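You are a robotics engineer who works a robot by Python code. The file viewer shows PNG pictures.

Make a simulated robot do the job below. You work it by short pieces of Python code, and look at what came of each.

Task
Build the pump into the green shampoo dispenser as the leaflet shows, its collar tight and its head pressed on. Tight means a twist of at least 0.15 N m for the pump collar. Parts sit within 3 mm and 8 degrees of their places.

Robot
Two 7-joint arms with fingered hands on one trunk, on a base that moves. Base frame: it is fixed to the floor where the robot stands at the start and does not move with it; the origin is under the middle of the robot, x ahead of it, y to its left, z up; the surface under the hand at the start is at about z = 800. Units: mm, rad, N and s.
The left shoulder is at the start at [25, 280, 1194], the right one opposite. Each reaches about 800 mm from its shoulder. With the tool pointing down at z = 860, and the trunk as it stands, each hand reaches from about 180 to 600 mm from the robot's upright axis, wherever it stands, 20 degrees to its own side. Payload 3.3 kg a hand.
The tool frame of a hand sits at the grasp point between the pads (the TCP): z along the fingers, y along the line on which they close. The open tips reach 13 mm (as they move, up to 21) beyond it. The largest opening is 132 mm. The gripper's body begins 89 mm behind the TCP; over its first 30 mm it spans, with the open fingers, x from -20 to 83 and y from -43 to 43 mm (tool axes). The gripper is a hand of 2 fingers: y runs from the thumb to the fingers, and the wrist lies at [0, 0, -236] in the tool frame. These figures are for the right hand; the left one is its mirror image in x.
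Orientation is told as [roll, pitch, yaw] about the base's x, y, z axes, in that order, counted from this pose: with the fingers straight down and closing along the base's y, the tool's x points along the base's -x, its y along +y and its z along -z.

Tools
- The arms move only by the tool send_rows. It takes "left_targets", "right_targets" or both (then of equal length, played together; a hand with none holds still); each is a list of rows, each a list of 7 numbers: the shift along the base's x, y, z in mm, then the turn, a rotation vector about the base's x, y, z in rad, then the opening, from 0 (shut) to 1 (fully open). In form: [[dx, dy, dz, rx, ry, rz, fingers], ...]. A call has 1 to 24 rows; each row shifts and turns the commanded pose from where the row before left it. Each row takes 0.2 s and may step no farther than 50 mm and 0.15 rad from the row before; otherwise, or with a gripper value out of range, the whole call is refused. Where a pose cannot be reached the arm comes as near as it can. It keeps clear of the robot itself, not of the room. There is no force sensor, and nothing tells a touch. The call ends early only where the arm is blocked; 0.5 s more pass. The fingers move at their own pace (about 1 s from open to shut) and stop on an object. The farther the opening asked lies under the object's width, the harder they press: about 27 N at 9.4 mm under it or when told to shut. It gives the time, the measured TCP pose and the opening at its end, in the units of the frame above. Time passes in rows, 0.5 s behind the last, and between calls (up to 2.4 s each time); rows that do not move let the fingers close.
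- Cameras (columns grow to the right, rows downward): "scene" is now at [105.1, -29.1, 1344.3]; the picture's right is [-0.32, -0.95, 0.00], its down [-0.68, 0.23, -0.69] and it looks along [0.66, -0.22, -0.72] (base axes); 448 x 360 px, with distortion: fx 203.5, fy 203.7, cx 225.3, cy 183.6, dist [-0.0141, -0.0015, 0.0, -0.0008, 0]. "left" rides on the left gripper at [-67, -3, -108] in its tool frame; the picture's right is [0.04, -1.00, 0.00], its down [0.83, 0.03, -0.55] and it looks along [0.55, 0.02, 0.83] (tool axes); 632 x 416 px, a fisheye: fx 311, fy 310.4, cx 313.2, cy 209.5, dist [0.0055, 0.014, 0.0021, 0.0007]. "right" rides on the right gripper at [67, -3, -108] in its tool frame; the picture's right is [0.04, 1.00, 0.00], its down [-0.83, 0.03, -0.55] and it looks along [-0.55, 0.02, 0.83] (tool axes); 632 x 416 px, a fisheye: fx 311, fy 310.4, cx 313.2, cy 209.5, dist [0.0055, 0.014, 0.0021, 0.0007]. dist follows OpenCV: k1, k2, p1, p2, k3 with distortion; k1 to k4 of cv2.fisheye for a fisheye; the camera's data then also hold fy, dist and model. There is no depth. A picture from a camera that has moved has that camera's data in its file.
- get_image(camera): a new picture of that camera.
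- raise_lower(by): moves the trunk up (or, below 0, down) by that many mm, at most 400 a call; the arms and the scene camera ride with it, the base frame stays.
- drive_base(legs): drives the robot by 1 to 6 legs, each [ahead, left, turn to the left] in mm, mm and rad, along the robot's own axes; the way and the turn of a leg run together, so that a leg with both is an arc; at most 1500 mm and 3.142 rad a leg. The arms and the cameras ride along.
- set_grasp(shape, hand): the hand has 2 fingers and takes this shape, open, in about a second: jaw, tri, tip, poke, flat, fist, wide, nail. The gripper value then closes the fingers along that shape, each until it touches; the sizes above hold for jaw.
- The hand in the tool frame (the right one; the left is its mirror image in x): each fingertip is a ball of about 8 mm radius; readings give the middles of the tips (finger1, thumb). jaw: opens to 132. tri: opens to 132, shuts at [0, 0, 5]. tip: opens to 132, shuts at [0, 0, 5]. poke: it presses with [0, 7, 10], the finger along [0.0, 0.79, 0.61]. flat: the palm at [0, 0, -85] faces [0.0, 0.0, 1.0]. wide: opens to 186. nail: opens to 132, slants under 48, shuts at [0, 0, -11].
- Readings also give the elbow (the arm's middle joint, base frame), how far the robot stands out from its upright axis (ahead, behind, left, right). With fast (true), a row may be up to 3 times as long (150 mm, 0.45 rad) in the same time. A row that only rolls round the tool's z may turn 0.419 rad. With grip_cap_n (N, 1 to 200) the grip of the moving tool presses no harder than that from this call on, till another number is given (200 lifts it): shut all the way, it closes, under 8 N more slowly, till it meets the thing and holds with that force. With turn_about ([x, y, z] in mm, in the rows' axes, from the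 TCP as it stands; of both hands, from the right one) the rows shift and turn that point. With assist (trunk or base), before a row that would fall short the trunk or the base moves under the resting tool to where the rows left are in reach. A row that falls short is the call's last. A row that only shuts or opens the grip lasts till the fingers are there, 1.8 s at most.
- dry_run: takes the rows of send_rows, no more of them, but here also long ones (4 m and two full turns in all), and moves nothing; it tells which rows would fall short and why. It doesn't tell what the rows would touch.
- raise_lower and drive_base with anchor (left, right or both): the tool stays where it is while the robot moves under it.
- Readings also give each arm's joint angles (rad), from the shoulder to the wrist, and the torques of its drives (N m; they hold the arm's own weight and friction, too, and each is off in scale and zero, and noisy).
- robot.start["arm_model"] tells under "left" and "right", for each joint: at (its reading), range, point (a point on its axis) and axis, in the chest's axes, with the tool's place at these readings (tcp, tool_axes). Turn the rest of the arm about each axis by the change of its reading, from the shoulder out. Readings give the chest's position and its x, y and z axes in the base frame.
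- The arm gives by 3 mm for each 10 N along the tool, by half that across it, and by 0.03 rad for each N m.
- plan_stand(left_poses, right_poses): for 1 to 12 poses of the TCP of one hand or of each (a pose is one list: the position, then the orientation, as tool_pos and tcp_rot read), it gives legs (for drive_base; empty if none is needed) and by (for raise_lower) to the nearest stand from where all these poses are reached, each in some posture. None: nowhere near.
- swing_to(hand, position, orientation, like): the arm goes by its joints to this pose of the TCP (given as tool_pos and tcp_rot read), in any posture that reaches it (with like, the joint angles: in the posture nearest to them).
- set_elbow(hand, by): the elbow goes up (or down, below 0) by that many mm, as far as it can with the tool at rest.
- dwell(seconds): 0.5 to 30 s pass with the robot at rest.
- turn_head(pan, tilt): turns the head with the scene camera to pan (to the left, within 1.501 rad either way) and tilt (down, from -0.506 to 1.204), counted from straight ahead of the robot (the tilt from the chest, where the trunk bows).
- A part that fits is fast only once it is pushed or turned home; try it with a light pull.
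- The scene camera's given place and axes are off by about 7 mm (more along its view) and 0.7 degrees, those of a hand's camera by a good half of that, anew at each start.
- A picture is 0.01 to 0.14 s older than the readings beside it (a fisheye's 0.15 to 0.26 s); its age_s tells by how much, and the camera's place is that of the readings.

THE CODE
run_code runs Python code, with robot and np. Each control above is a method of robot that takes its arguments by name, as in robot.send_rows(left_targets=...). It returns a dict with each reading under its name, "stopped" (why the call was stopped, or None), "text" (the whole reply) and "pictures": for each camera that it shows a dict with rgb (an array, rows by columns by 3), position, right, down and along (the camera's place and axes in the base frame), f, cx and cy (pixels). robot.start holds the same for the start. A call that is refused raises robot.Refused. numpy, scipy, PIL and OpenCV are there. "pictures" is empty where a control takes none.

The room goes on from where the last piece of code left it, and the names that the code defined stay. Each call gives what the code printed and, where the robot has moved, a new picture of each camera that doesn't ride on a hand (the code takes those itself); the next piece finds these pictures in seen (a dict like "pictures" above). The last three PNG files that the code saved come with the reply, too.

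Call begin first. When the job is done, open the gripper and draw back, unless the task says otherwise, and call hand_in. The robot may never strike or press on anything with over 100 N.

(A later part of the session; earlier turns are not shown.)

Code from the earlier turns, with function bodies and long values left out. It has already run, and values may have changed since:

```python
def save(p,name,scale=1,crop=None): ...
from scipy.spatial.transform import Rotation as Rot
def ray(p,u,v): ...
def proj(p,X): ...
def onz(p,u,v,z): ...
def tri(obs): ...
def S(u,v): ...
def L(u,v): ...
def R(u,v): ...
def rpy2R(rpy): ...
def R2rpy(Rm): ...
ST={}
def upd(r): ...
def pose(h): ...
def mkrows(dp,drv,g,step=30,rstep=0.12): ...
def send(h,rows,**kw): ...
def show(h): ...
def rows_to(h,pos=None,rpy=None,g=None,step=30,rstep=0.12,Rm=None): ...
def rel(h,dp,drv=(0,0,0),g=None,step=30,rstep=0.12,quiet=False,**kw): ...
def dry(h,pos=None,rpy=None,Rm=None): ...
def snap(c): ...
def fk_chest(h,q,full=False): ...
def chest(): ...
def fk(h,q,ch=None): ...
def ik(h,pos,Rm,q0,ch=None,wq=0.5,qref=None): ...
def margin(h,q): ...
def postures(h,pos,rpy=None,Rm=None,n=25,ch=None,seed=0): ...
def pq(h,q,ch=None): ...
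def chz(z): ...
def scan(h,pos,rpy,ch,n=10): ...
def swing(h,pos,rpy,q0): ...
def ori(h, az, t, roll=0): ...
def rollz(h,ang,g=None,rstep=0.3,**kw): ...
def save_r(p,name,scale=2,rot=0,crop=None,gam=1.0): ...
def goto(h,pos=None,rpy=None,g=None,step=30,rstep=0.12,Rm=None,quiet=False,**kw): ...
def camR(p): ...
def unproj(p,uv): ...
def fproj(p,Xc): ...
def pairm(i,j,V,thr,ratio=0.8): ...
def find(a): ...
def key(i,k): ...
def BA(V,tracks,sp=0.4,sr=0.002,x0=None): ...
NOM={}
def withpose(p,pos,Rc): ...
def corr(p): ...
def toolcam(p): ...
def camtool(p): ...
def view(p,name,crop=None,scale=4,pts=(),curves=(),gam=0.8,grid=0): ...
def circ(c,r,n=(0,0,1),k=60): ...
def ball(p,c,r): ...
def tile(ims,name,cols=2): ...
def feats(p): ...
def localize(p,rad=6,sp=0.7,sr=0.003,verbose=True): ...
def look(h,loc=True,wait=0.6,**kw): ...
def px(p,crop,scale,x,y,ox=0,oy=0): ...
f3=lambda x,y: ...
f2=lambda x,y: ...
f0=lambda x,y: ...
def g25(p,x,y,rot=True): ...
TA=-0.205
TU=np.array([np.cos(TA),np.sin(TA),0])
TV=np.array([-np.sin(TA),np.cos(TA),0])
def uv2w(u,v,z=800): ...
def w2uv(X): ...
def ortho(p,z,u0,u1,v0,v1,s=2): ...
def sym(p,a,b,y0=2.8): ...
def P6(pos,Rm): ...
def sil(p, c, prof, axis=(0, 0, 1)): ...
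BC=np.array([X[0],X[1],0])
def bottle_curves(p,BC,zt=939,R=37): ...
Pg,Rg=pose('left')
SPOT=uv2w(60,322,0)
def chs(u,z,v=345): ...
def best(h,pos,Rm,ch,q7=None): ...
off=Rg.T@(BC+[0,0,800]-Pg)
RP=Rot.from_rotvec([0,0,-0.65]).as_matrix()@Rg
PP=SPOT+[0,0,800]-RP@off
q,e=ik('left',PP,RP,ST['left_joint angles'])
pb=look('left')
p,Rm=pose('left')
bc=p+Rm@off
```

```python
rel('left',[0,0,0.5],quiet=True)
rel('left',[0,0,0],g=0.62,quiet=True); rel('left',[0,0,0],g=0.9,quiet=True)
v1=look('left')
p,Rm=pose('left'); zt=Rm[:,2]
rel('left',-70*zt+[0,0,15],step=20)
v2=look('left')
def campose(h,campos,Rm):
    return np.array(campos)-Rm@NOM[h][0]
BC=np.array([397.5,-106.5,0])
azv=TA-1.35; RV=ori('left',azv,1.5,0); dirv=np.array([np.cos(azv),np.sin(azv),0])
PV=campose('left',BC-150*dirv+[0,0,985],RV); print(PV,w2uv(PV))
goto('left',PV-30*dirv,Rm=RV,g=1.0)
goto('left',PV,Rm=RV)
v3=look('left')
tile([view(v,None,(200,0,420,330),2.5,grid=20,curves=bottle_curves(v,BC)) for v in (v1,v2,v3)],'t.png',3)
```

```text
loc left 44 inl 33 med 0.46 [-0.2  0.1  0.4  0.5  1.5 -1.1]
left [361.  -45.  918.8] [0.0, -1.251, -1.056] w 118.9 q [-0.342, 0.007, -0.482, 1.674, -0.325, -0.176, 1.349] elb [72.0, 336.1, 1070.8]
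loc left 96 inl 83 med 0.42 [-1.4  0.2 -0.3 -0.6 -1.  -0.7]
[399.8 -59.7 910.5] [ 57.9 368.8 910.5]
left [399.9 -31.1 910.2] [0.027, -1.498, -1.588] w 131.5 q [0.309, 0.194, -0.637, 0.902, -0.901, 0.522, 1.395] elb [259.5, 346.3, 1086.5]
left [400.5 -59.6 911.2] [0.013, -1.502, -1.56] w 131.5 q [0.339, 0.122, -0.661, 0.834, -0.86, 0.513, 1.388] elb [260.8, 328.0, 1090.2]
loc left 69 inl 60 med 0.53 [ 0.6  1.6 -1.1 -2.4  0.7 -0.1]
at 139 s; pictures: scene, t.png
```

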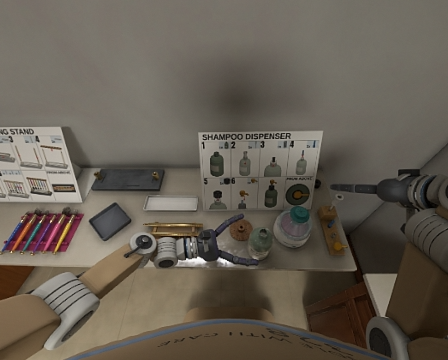

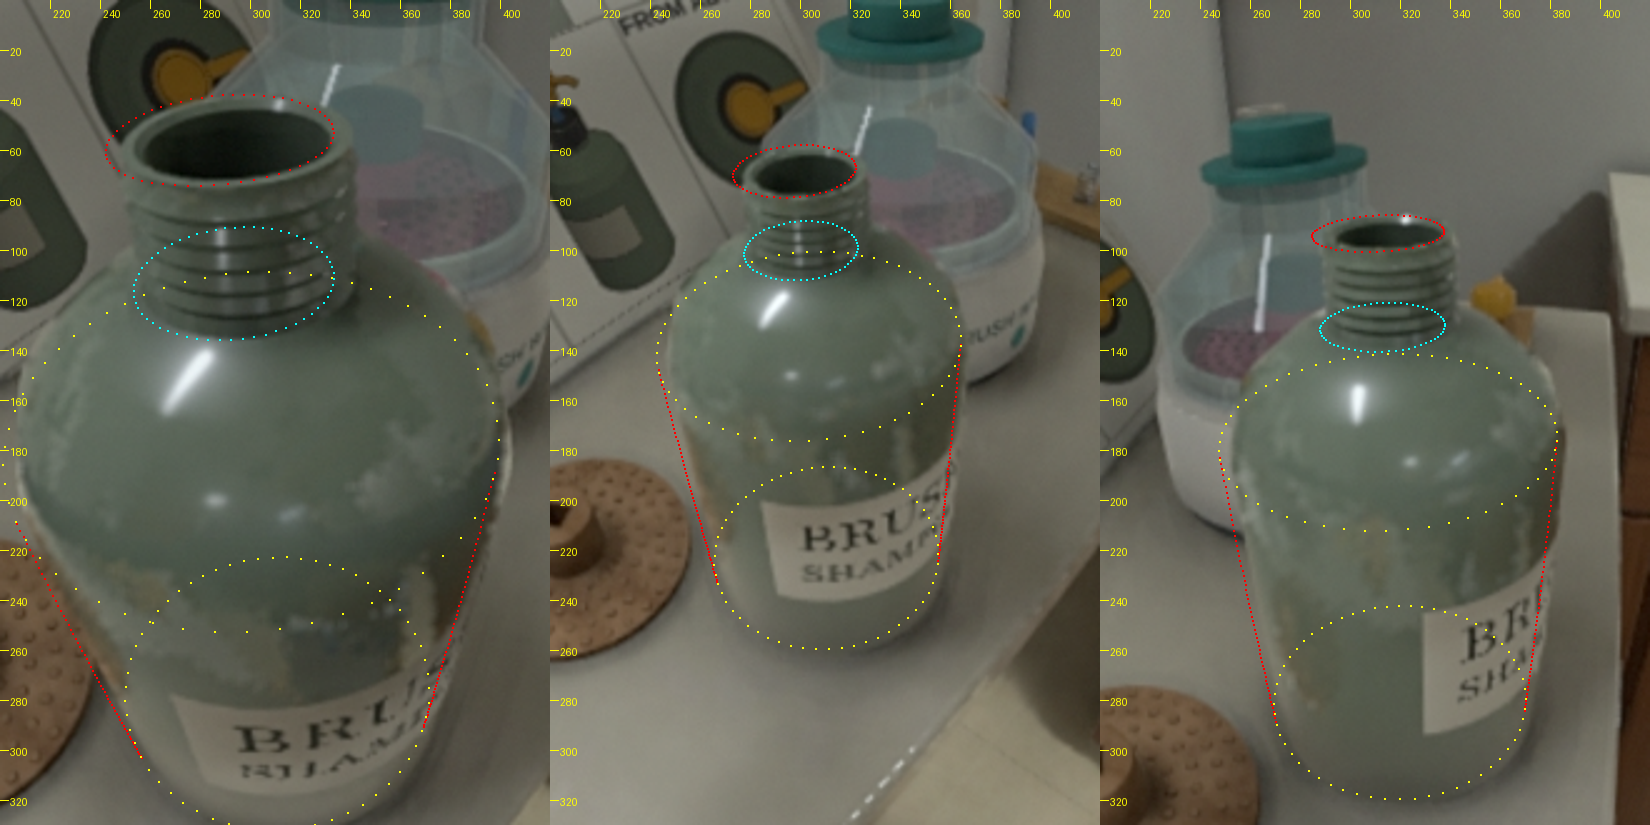

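```python
RD=ori('right',TA,0,np.pi)
dry('right',BC+[0,0,1075],Rm=RD)
for q in postures('right',BC+[0,0,1075],Rm=RD,n=12): pq('right',q)
q,e=ik('right',uv2w(130,130,1080),RD,[1.4,0.5,-1.6,1.5,-1.2,0,0.5]); pq('right',q); print(e)
```

```text
right hand would fall short: row 1, 2, 3, 4, 5, 6 (row 1: joint 6 at its end (1 is at the shoulder); short by 5.0 mm and 0.017 rad; another posture of the arm reaches the last pose; with assist the robot looks for a place from which the rows are in reach)
right fingertips at the last pose, as now bent (base frame): [[413.0, -34.0, 1069.0], [383.0, -179.0, 1069.0]]
[1.75, 0.14, -1.71, 1.7, -1.44, 0.16, 1.55] m 0.03 elb [ 311.5 -288.1 1402.8]
[1.81, 0.61, -1.84, 1.58, -1.44, 0.19, 0.96] m 0.03 elb [ 246.8 -408.3 1406.4]
0.0011749808466262506
at 139 s; pictures: scene
```

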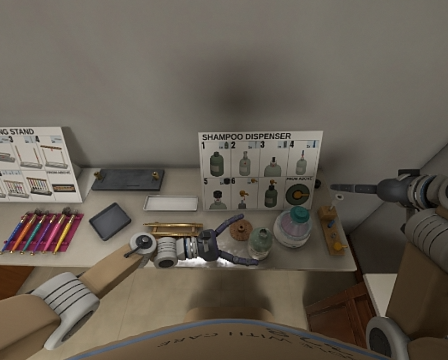

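```python
r=swing('right',uv2w(100,130,1110),R2rpy(RD),[1.95,0.6,-2.2,1.8,-1.0,0.3,1.0])
if r is not None:
    goto('right',BC+[0,0,1075],Rm=RD)
    w1=look('right'); view(w1,'r.png',scale=2,grid=20,curves=bottle_curves(w1,BC))
```

```text
[2.13, 0.6, -2.2, 1.82, -1.18, 0.36, 1.15] m 0.29 elb [ 221.8 -404.7 1473.1]
ik err 0.00033584513631417824
right [ 393.2 -301.8 1110.4] [0.002, -0.002, -0.203] w 131.1 q [2.107, 0.627, -2.136, 1.85, -1.223, 0.34, 1.161] elb [221.5, -409.7, 1465.9]
right [ 395.6 -106.3 1073.7] [0.002, -0.003, -0.209] w 131.1 q [1.923, 0.108, -1.937, 1.777, -1.183, 0.271, 1.665] elb [305.1, -282.4, 1441.6]
loc right 146 inl 125 med 0.29 [ 0.7  0.3  1.1 -0.3 -0.4 -1.1]
at 148 s; pictures: scene, r.png
```

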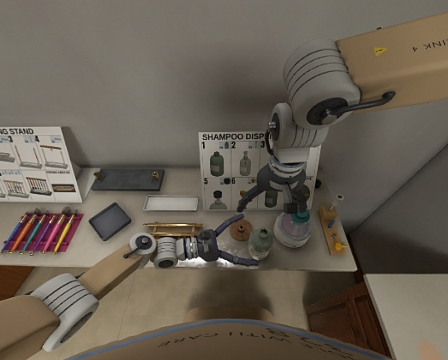

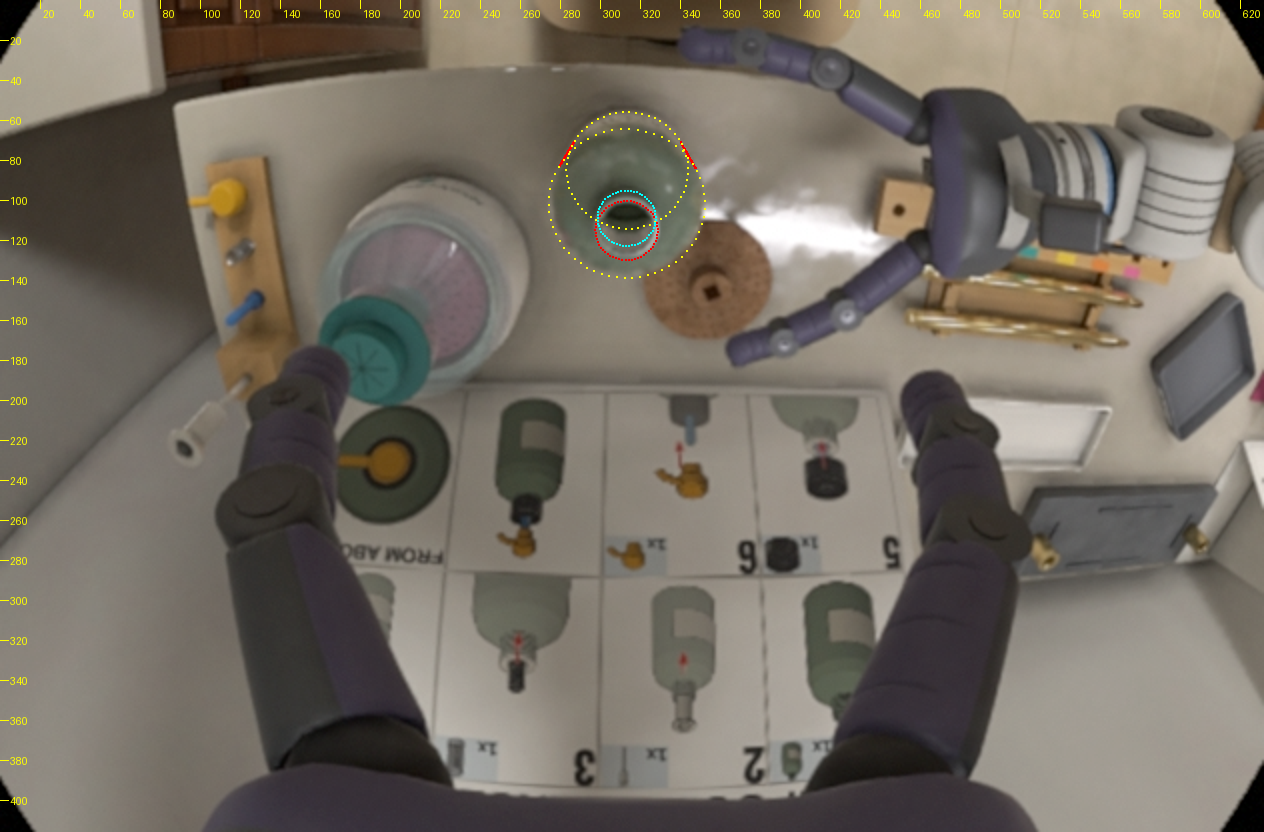

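```python
goto('right',BC+[0,0,975],Rm=RD,g=0.35)
w2=look('right'); v4=look('left')
BC=np.array([395.7,-106.8,0])
def zoom(p,X,half=40,scale=8,halfv=None,**kw):
    u,v=proj(p,X); hv=halfv or half; u=int(u); v=int(v)
    p['crop']=(u-half,v-hv,u+half,v+hv); p['sc']=scale
    return view(p,None,p['crop'],scale,grid=10,**kw)
cv=[circ(BC+[0,0,938.5],12.7),circ(BC+[0,0,938.5],10)]
tile([zoom(w2,BC+[0,0,938],45,8,curves=cv),zoom(v4,BC+[0,0,938],45,8,curves=cv),zoom(v1,BC+[0,0,938],60,6,curves=cv),zoom(w1,BC+[0,0,938],30,12,curves=cv)],'t.png')
view(v4,'l.png',scale=2)
```

```text
right [ 396.8 -107.   975.4] [-0.004, 0.007, -0.203] w 61.1 q [1.703, 0.049, -2.08, 1.642, -1.065, 0.098, 1.581] elb [319.4, -265.7, 1379.0]
loc right 56 inl 48 med 0.33 [-1.3  0.5  0.8 -2.5 -4.2  0. ]
loc left 81 inl 68 med 0.43 [-0.5  2.3 -1.4 -2.  -0.1 -2. ]
at 150 s; pictures: scene, t.png, l.png
```

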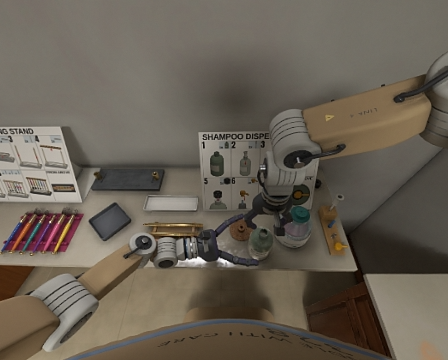

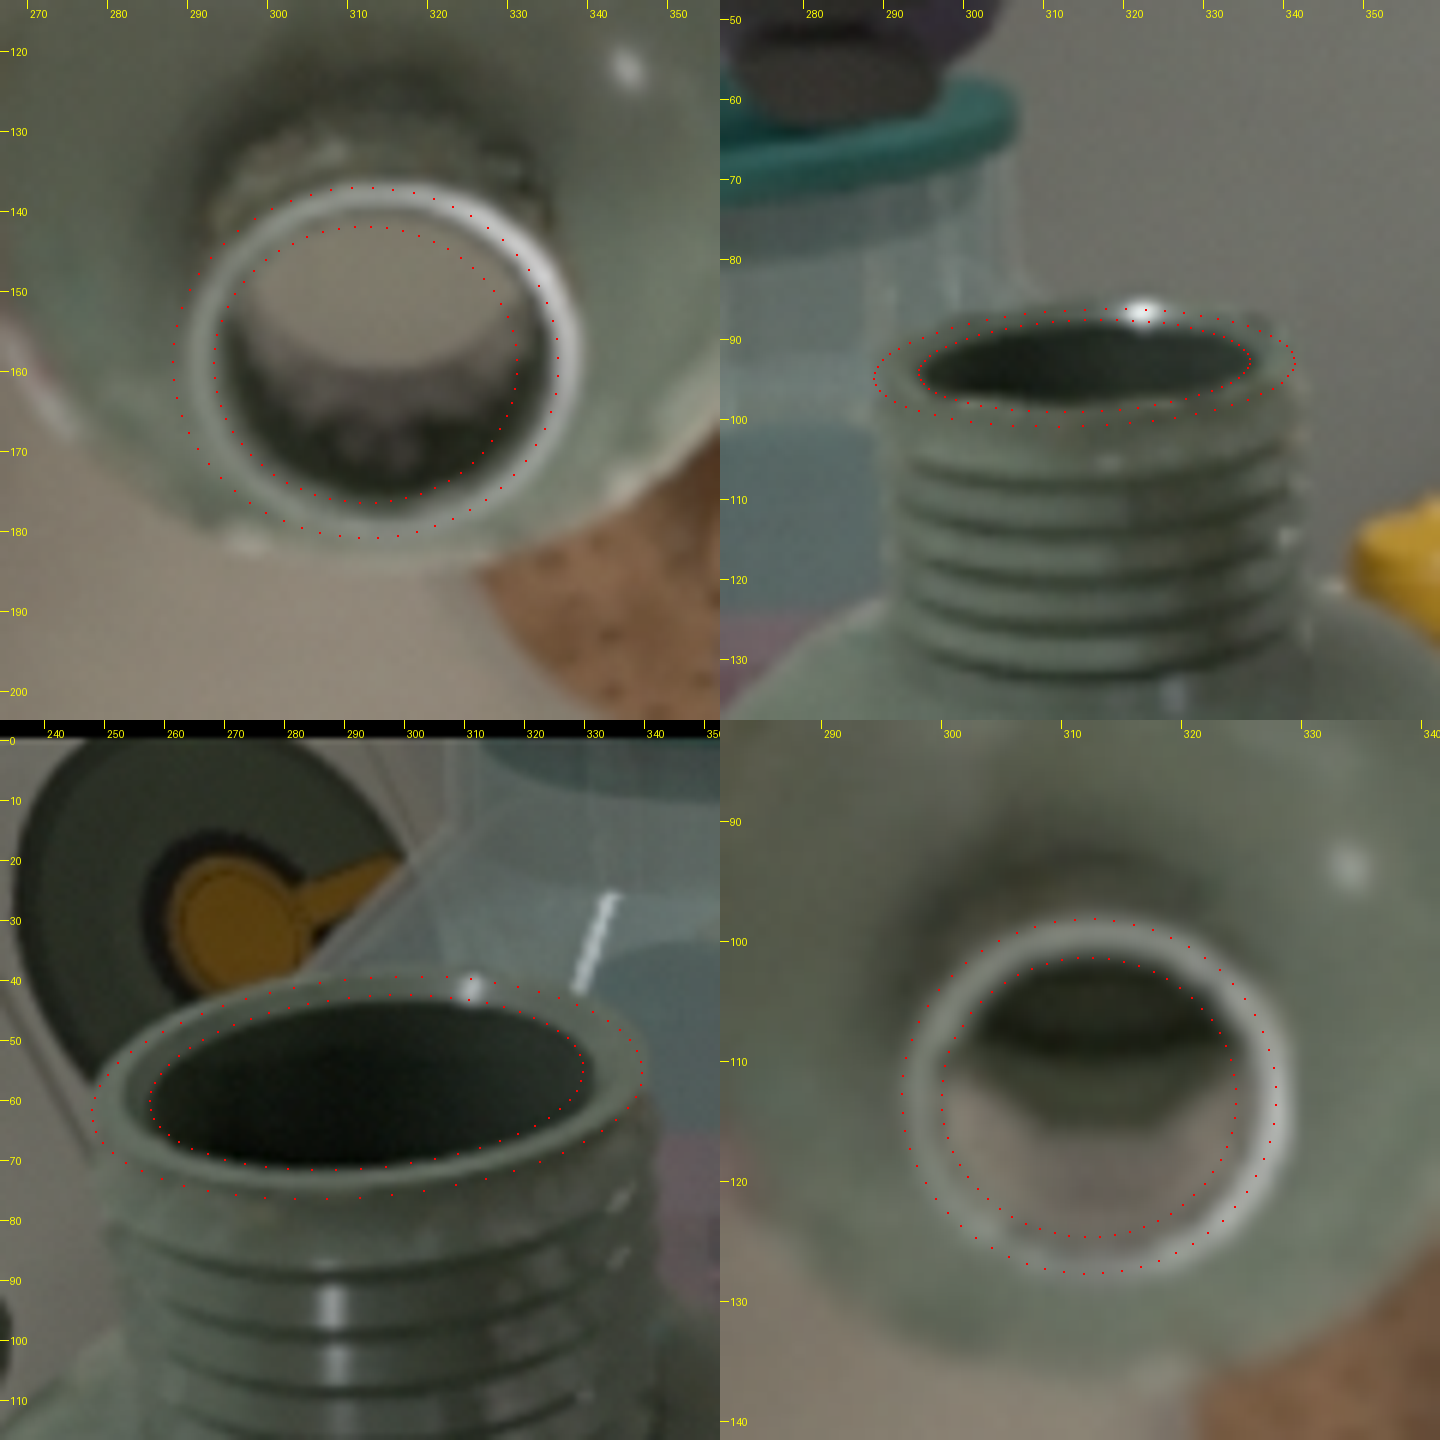

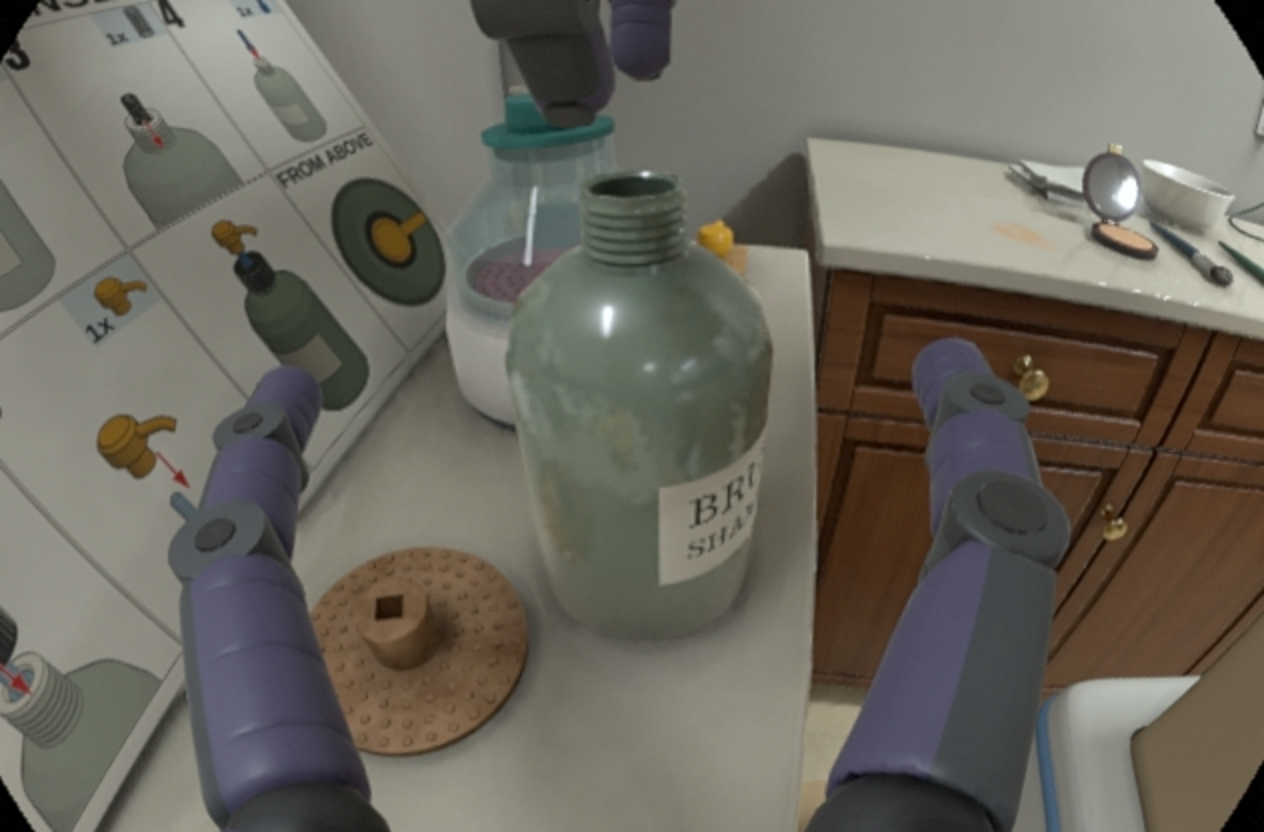

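```python
MO=np.array([395.8,-106.2,938.8])
BT=np.array([469.3,-395.9,930.4])
goto('right',MO+[0,0,70],Rm=RD,g=0.35)
goto('right',BT+[0,0,75],Rm=RD)
goto('right',BT+[0,0,25],Rm=RD)
w=look('right')
def body_curves(p,T,ax=(0,0,1)):
    ax=np.array(ax,float); return [circ(T,12,ax),circ(T,6.5,ax),sil(p,T,[(-2,8.5),(-45,8.5)],ax),(sil(p,T,[(-50,3.2),(-122,3.2)],ax),'cyan')]
im=zoom(w,BT+[0,0,-30],60,6,halfv=80,curves=body_curves(w,BT)); tile([im,view(w,None,scale=1.5)],'t.png')
```

```text
right [ 396.9 -105.2 1008.9] [-0.002, -0.006, -0.202] w 45.2 q [1.777, 0.073, -2.021, 1.714, -1.115, 0.133, 1.625] elb [316.8, -273.7, 1398.4]
right [ 469.2 -398.3 1005.6] [0.003, 0.003, -0.209] w 45.6 q [1.745, 0.496, -2.246, 1.086, -1.096, 0.401, 0.641] elb [270.9, -389.6, 1384.9]
right [ 469.1 -395.3  955.9] [0.004, 0.001, -0.201] w 45.6 q [1.604, 0.48, -2.192, 0.998, -1.049, 0.337, 0.599] elb [276.2, -383.6, 1344.6]
loc right 62 inl 54 med 0.42 [-1.2  0.   0.4  1.7 -1.3  2.5]
at 156 s; pictures: scene, t.png
```

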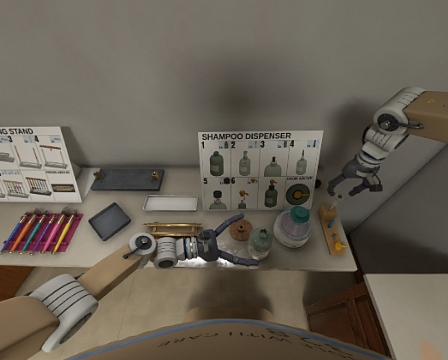

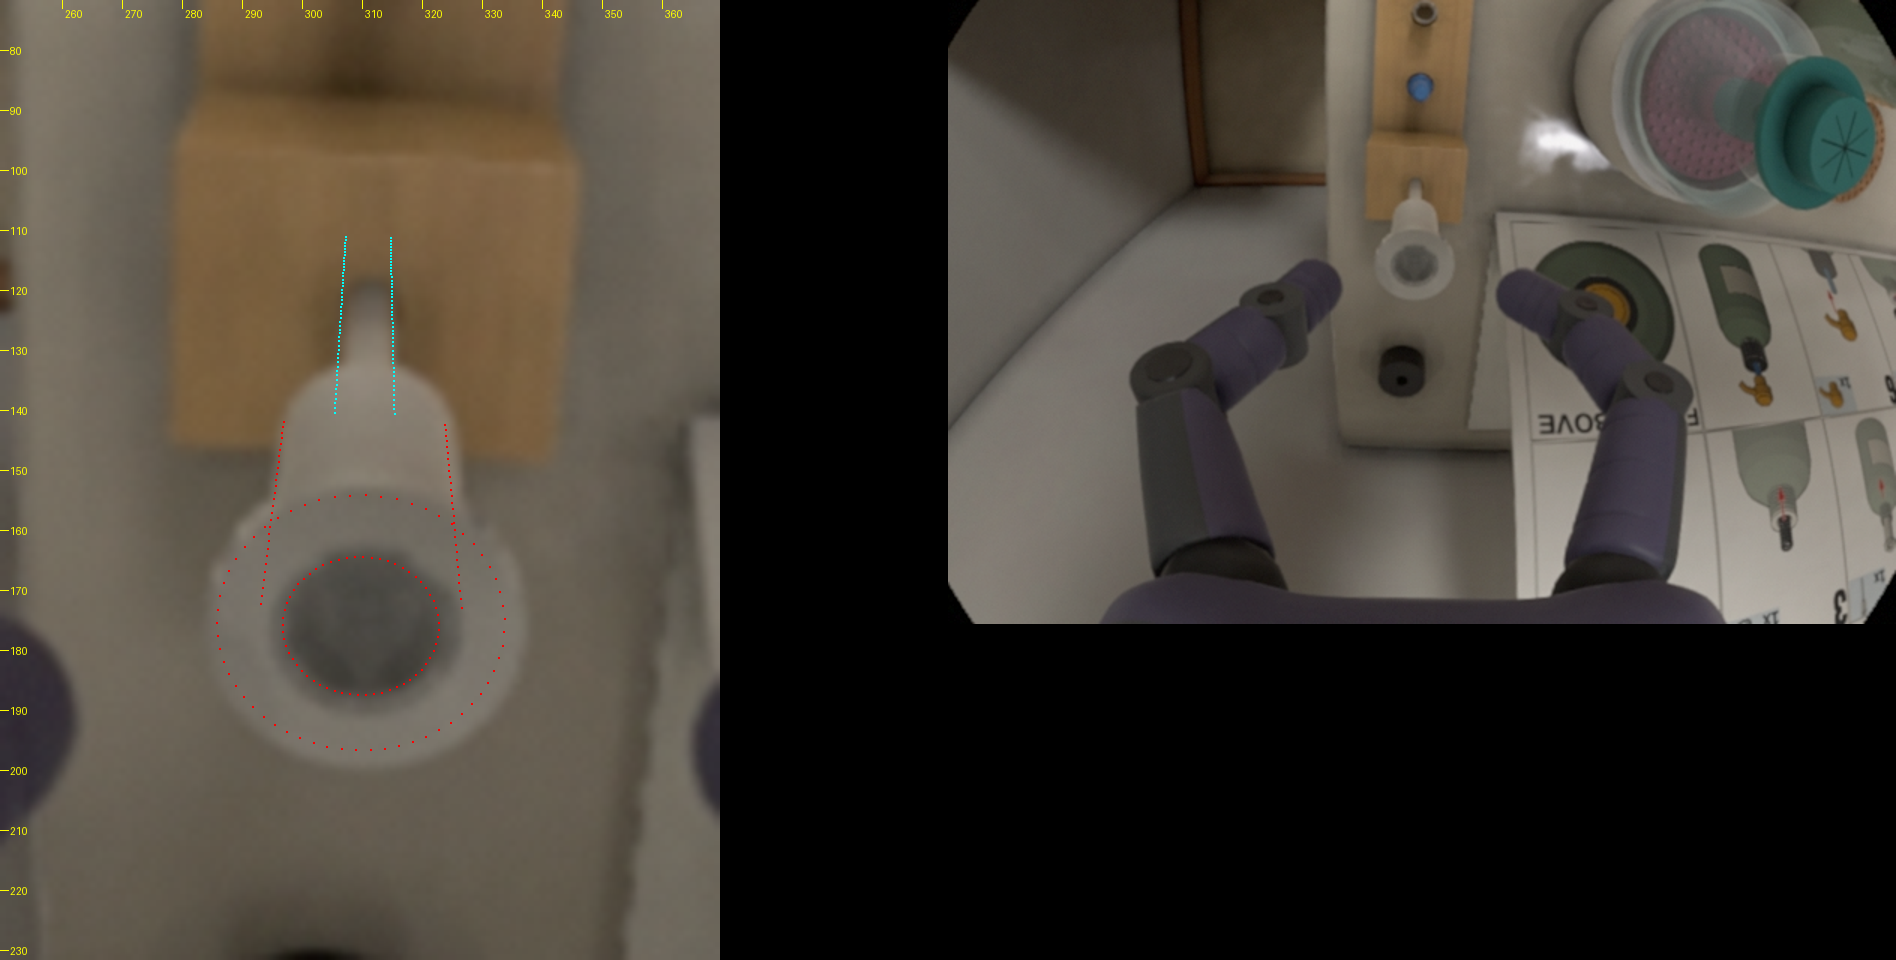

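```python
TIP=np.array([0,-0.5,4.8])
def est(p):
    a_,Ra=camtool(p); 
    Rm=Rot.from_matrix([Ra,Ra,p['tR']]).mean().as_matrix()
    return (2*a_+p['tp'])/3,Rm
def tipmid(p):
    a_,Ra=est(p); return a_+Ra@TIP
BT=onz(w,310.8,176.2,930.4); print(BT, tipmid(w))
rel('right',BT+[0,0,-12.5]-tipmid(w),step=12)
w=look('right'); print(tipmid(w))
def body_curves(p,T,ax=(0,0,1)):
    ax=np.array(ax,float); return [circ(T,13,ax),circ(T,7,ax),sil(p,T,[(-2,9),(-45,9)],ax),(sil(p,T,[(-50,3.2),(-122,3.2)],ax),'cyan')]
def tipcurves(p):
    a_,Ra=camtool(p); return [(ball(p,a_+Ra@t,r),'lime') for t,r in zip(p['tips'],(8,9))]
zoom(w,BT+[0,0,-20],110,5,halfv=80,curves=body_curves(w,BT)+tipcurves(w)).save('t.png')
```

```text
[ 469.4 -395.4  930.4] [ 468.1 -395.5  951.3]
right [ 469.7 -392.6  923. ] [0.004, 0.001, -0.201] w 45.6 q [1.515, 0.431, -2.204, 0.89, -0.993, 0.351, 0.579] elb [278.4, -372.7, 1322.6]
loc right 46 inl 37 med 0.48 [-1.1 -0.6  0.  -0.7  0.5  2. ]
[ 469.8 -393.4  918.8]
at 157 s; pictures: scene, t.png
```

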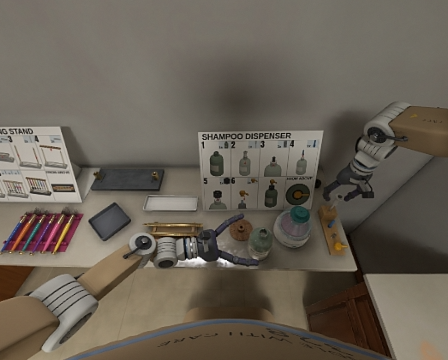

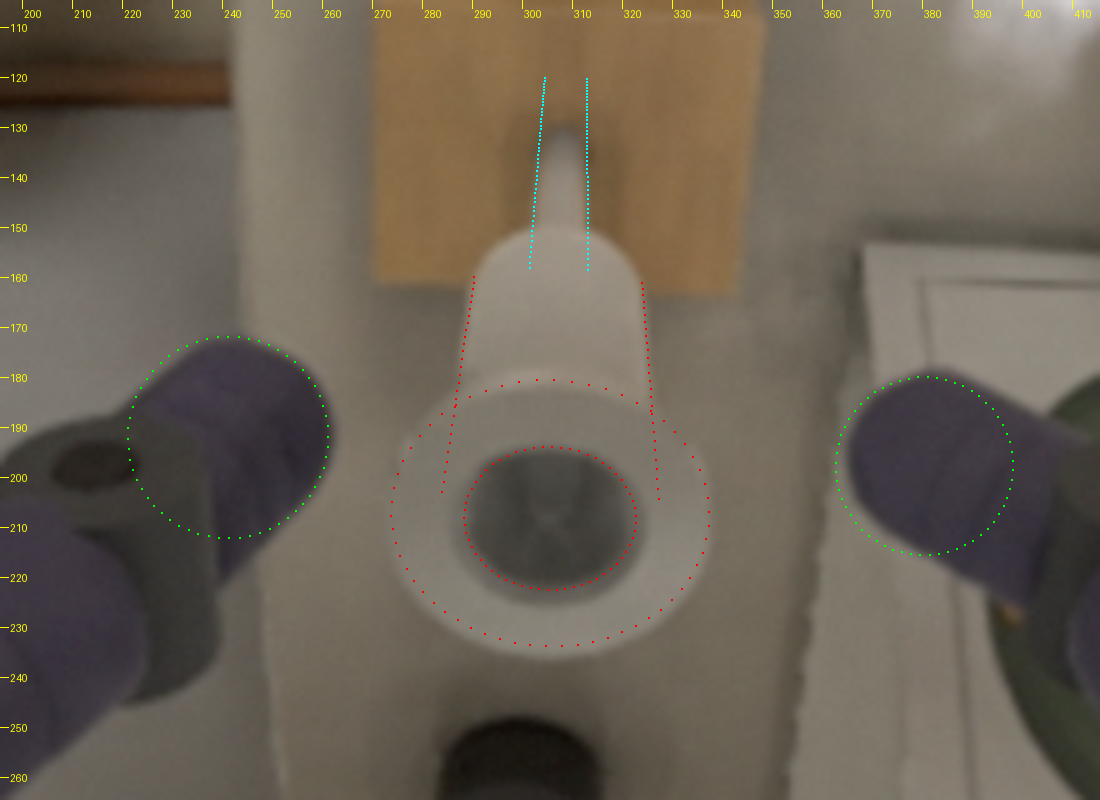

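```python
rel('right',-2.8*TV+[0,0,-0.5],g=0.25)
w=look('right'); print(tipmid(w))
i1=zoom(w,BT+[0,0,-20],80,5,halfv=80,curves=body_curves(w,BT)+tipcurves(w)); i1.save('t.png')
```

```text
right [ 470.8 -395.7  921.5] [0.005, 0.001, -0.201] w 35.7 q [1.511, 0.431, -2.208, 0.881, -0.99, 0.356, 0.574] elb [276.9, -374.4, 1319.7]
loc right 44 inl 38 med 0.46 [-0.8 -1.   0.5  1.7 -1.8  0.8]
[ 469.7 -396.   917.4]
at 159 s; pictures: scene, t.png
```

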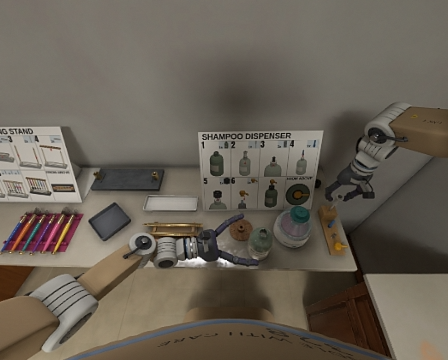

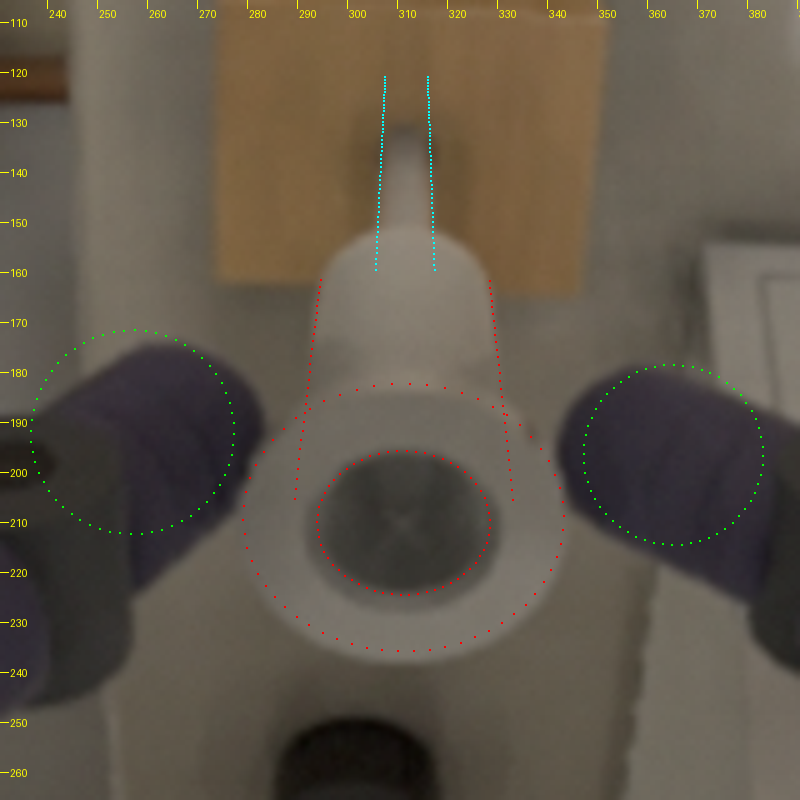

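```python
rel('right',[0,0,0],g=0,grip_cap_n=5); print(ST['right_fingertips'])
rel('right',[0,0,0],g=0,grip_cap_n=14); print(ST['right_fingertips'])
wa=look('right'); Pa,Ra=est(wa)
rel('right',[0,0,15],step=4); print(ST['right_joint torques'])
wb=look('right')
rel('right',[0,0,45],step=8); print(ST['right_joint torques'])
wc=look('right')
inh=camtool(wa)[1].T@(BT-camtool(wa)[0]); axh=camtool(wa)[1].T@[0,0,1]; print(inh,axh*100)
def held(p): a_,Rr=camtool(p); return a_+Rr@inh,Rr@axh
tile([view(x,None,(240,80,390,260),4,curves=body_curves(x,*held(x))) for x in (wa,wb,wc)],'t.png',3)
```

```text
right [ 470.8 -395.7  921.5] [0.004, 0.001, -0.201] w 14.0 q [1.511, 0.431, -2.208, 0.881, -0.99, 0.354, 0.574] elb [276.9, -374.4, 1319.7]
[[-0.3, 14.2, 4.6], [0.3, -16.3, 5.4]]
right [ 470.8 -395.6  921.5] [0.004, 0.001, -0.201] w 13.0 q [1.511, 0.431, -2.208, 0.881, -0.99, 0.354, 0.574] elb [276.9, -374.4, 1319.7]
[[-0.3, 14.2, 4.6], [0.2, -15.2, 5.5]]
loc right 46 inl 39 med 0.51 [-0.6 -1.   0.4  1.8 -2.3  1.1]
right [ 470.1 -395.7  936.7] [0.004, -0.001, -0.201] w 12.7 q [1.55, 0.456, -2.194, 0.932, -1.021, 0.344, 0.578] elb [274.9, -382.2, 1331.0]
[16.38, 0.39, 3.27, -2.33, -0.11, -0.03, 0.02]
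loc right 44 inl 36 med 0.5 [ 0.2 -0.6  0.4  0.8 -0.4  1.6]
right [ 469.2 -396.5  982.1] [0.004, -0.001, -0.201] w 12.7 q [1.66, 0.504, -2.164, 1.037, -1.115, 0.339, 0.585] elb [268.0, -392.0, 1361.2]
[17.4, 0.56, 3.61, -1.69, -0.02, 0.09, 0.05]
loc right 97 inl 86 med 0.39 [ 0.5 -0.6  0.3  1.2 -0.1 -0.1]
[-0.1  0.  -7.8] [   0.2    0.4 -100. ]
at 165 s; pictures: scene, t.png
```

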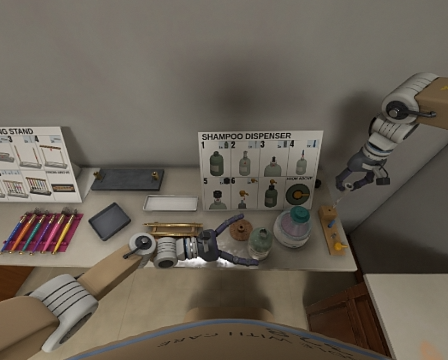

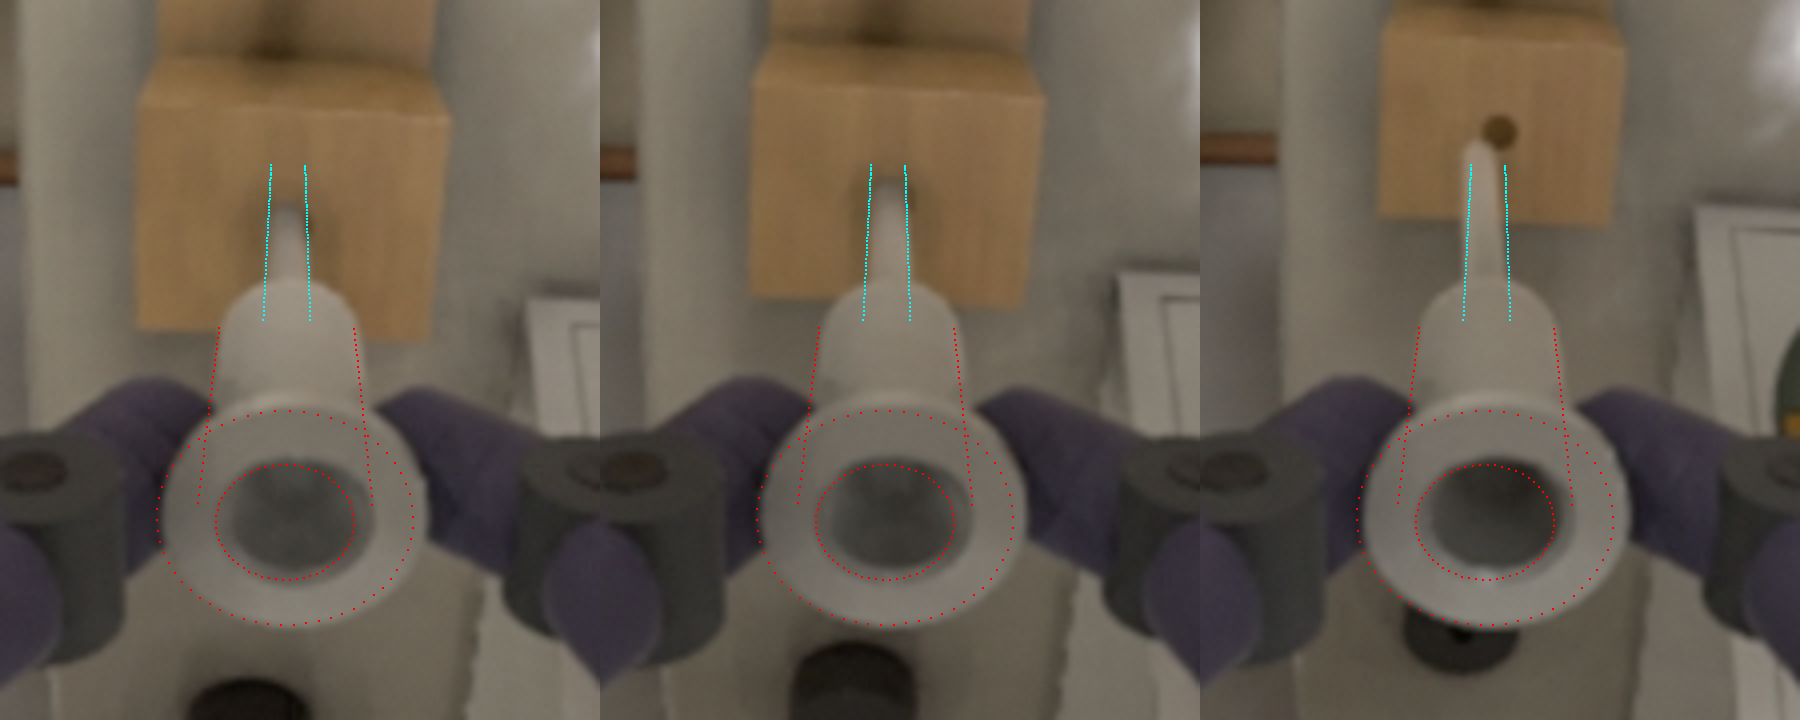

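```python
goto('right',[440,-380,1095],Rm=RD,step=20)
goto('right',MO+[0,0,150],Rm=RD,step=22)
w=look('right'); v=look('left')
print(held(w))
def mouth(p): return [(circ(MO,13),'yellow'),(circ(MO,10.2),'yellow')]
tile([view(w,None,(250,70,380,250),5,grid=10,curves=body_curves(w,*held(w))+mouth(w)),view(v,None,(250,0,380,180),5,grid=10,curves=body_curves(v,*held(w))+mouth(v))],'t.png')
```

```text
right [ 440.3 -379.4 1095. ] [-0.003, 0.0, -0.209] w 12.6 q [1.965, 0.62, -2.128, 1.391, -1.311, 0.361, 0.738] elb [234.4, -413.5, 1437.2]
right [ 398.  -107.  1088.1] [0.001, -0.002, -0.199] w 12.1 q [1.95, 0.12, -1.906, 1.777, -1.211, 0.304, 1.646] elb [299.9, -281.5, 1454.2]
loc right 91 inl 79 med 0.33 [-0.9 -0.3 -0.1  1.4 -0.5  1.7]
loc left 71 inl 57 med 0.47 [-0.8  2.3 -1.1 -1.3 -0.1 -1.8]
(array([ 396.8, -106.9, 1096.2]), array([-0.,  0.,  1.]))
at 172 s; pictures: scene, t.png
```

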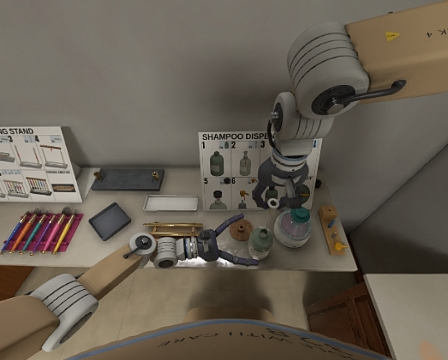

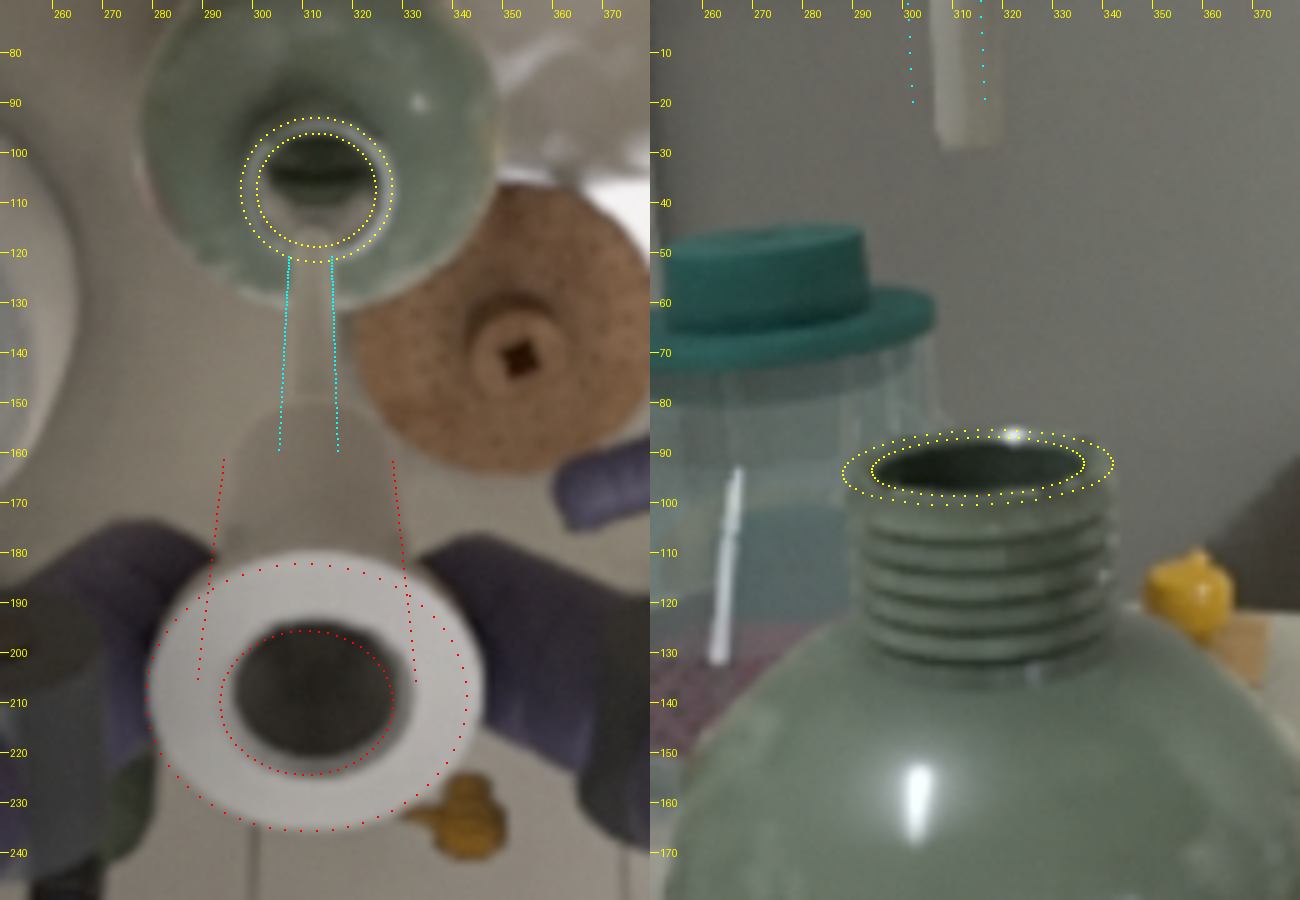

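```python
rel('right',[-0.5,0.7,-40],step=8)
va=look('left')
rel('right',[0,0,-58],step=8)
w=look('right'); v=look('left'); print(held(w),ST['right_joint torques'])
tile([view(va,None,(250,0,380,180),4,grid=10,curves=mouth(va)),view(w,None,(250,70,380,250),4,grid=10,curves=body_curves(w,*held(w))+mouth(w)),view(v,None,(250,0,380,180),4,grid=10,curves=body_curves(v,*held(w))+mouth(v))],'t.png',3)
```

```text
right [ 398.2 -106.5 1048.6] [0.001, 0.0, -0.199] w 12.1 q [1.857, 0.101, -1.951, 1.756, -1.175, 0.211, 1.639] elb [307.9, -276.8, 1423.4]
loc left 80 inl 64 med 0.46 [-0.5  2.4 -1.4 -1.7  0.1 -1.7]
right [ 395.5 -106.4  991.6] [0.001, -0.002, -0.199] w 12.1 q [1.74, 0.07, -2.047, 1.7, -1.089, 0.103, 1.613] elb [318.0, -273.4, 1386.7]
loc right 60 inl 48 med 0.32 [-0.7 -0.7  0.8  1.5 -1.3 -0.4]
loc left 80 inl 65 med 0.43 [-0.6  2.3 -1.3 -1.8 -0.1 -1.9]
(array([ 395. , -107. ,  999.3]), array([-0.,  0.,  1.])) [14.29, 1.26, 4.7, -0.92, -0.03, 0.02, 0.09]
at 177 s; pictures: scene, t.png
```

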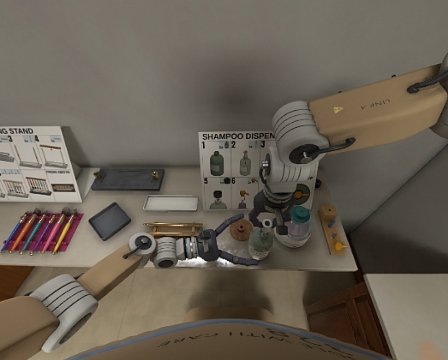

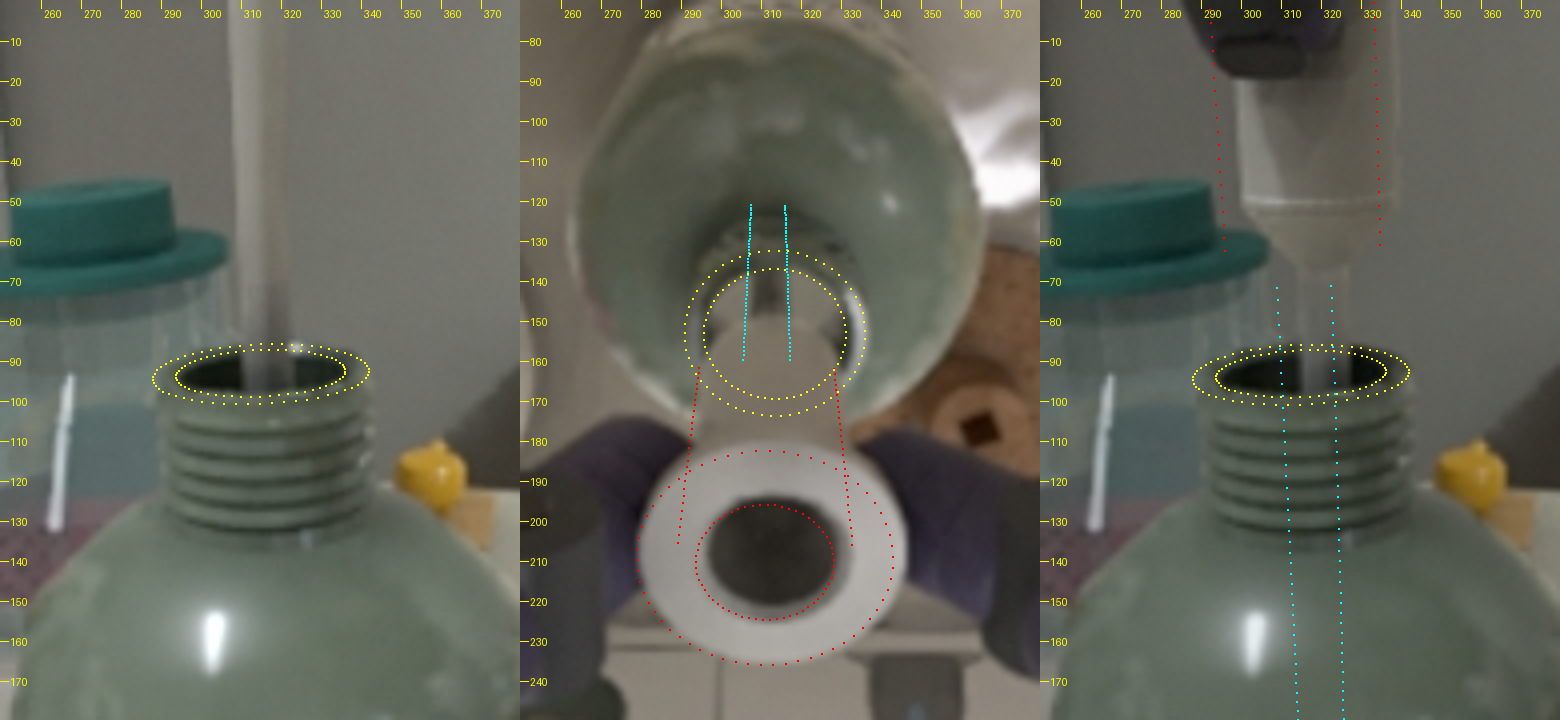

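```python
rel('right',[2.3,0.3,-8],step=4)
va=look('left',verbose=False); wa=look('right',verbose=False)
tile([view(wa,None,(250,70,380,250),5,grid=10,curves=mouth(wa)),view(va,None,(250,0,380,180),5,grid=10,curves=mouth(va)+[(sil(va,MO,[(0,9),(20,9)]),'red')])],'t.png',3)
```

```text
right [ 397.5 -107.   982.5] [0.0, -0.002, -0.199] w 11.5 q [1.717, 0.061, -2.059, 1.669, -1.079, 0.094, 1.592] elb [321.8, -268.7, 1381.8]
at 179 s; pictures: scene, t.png
```

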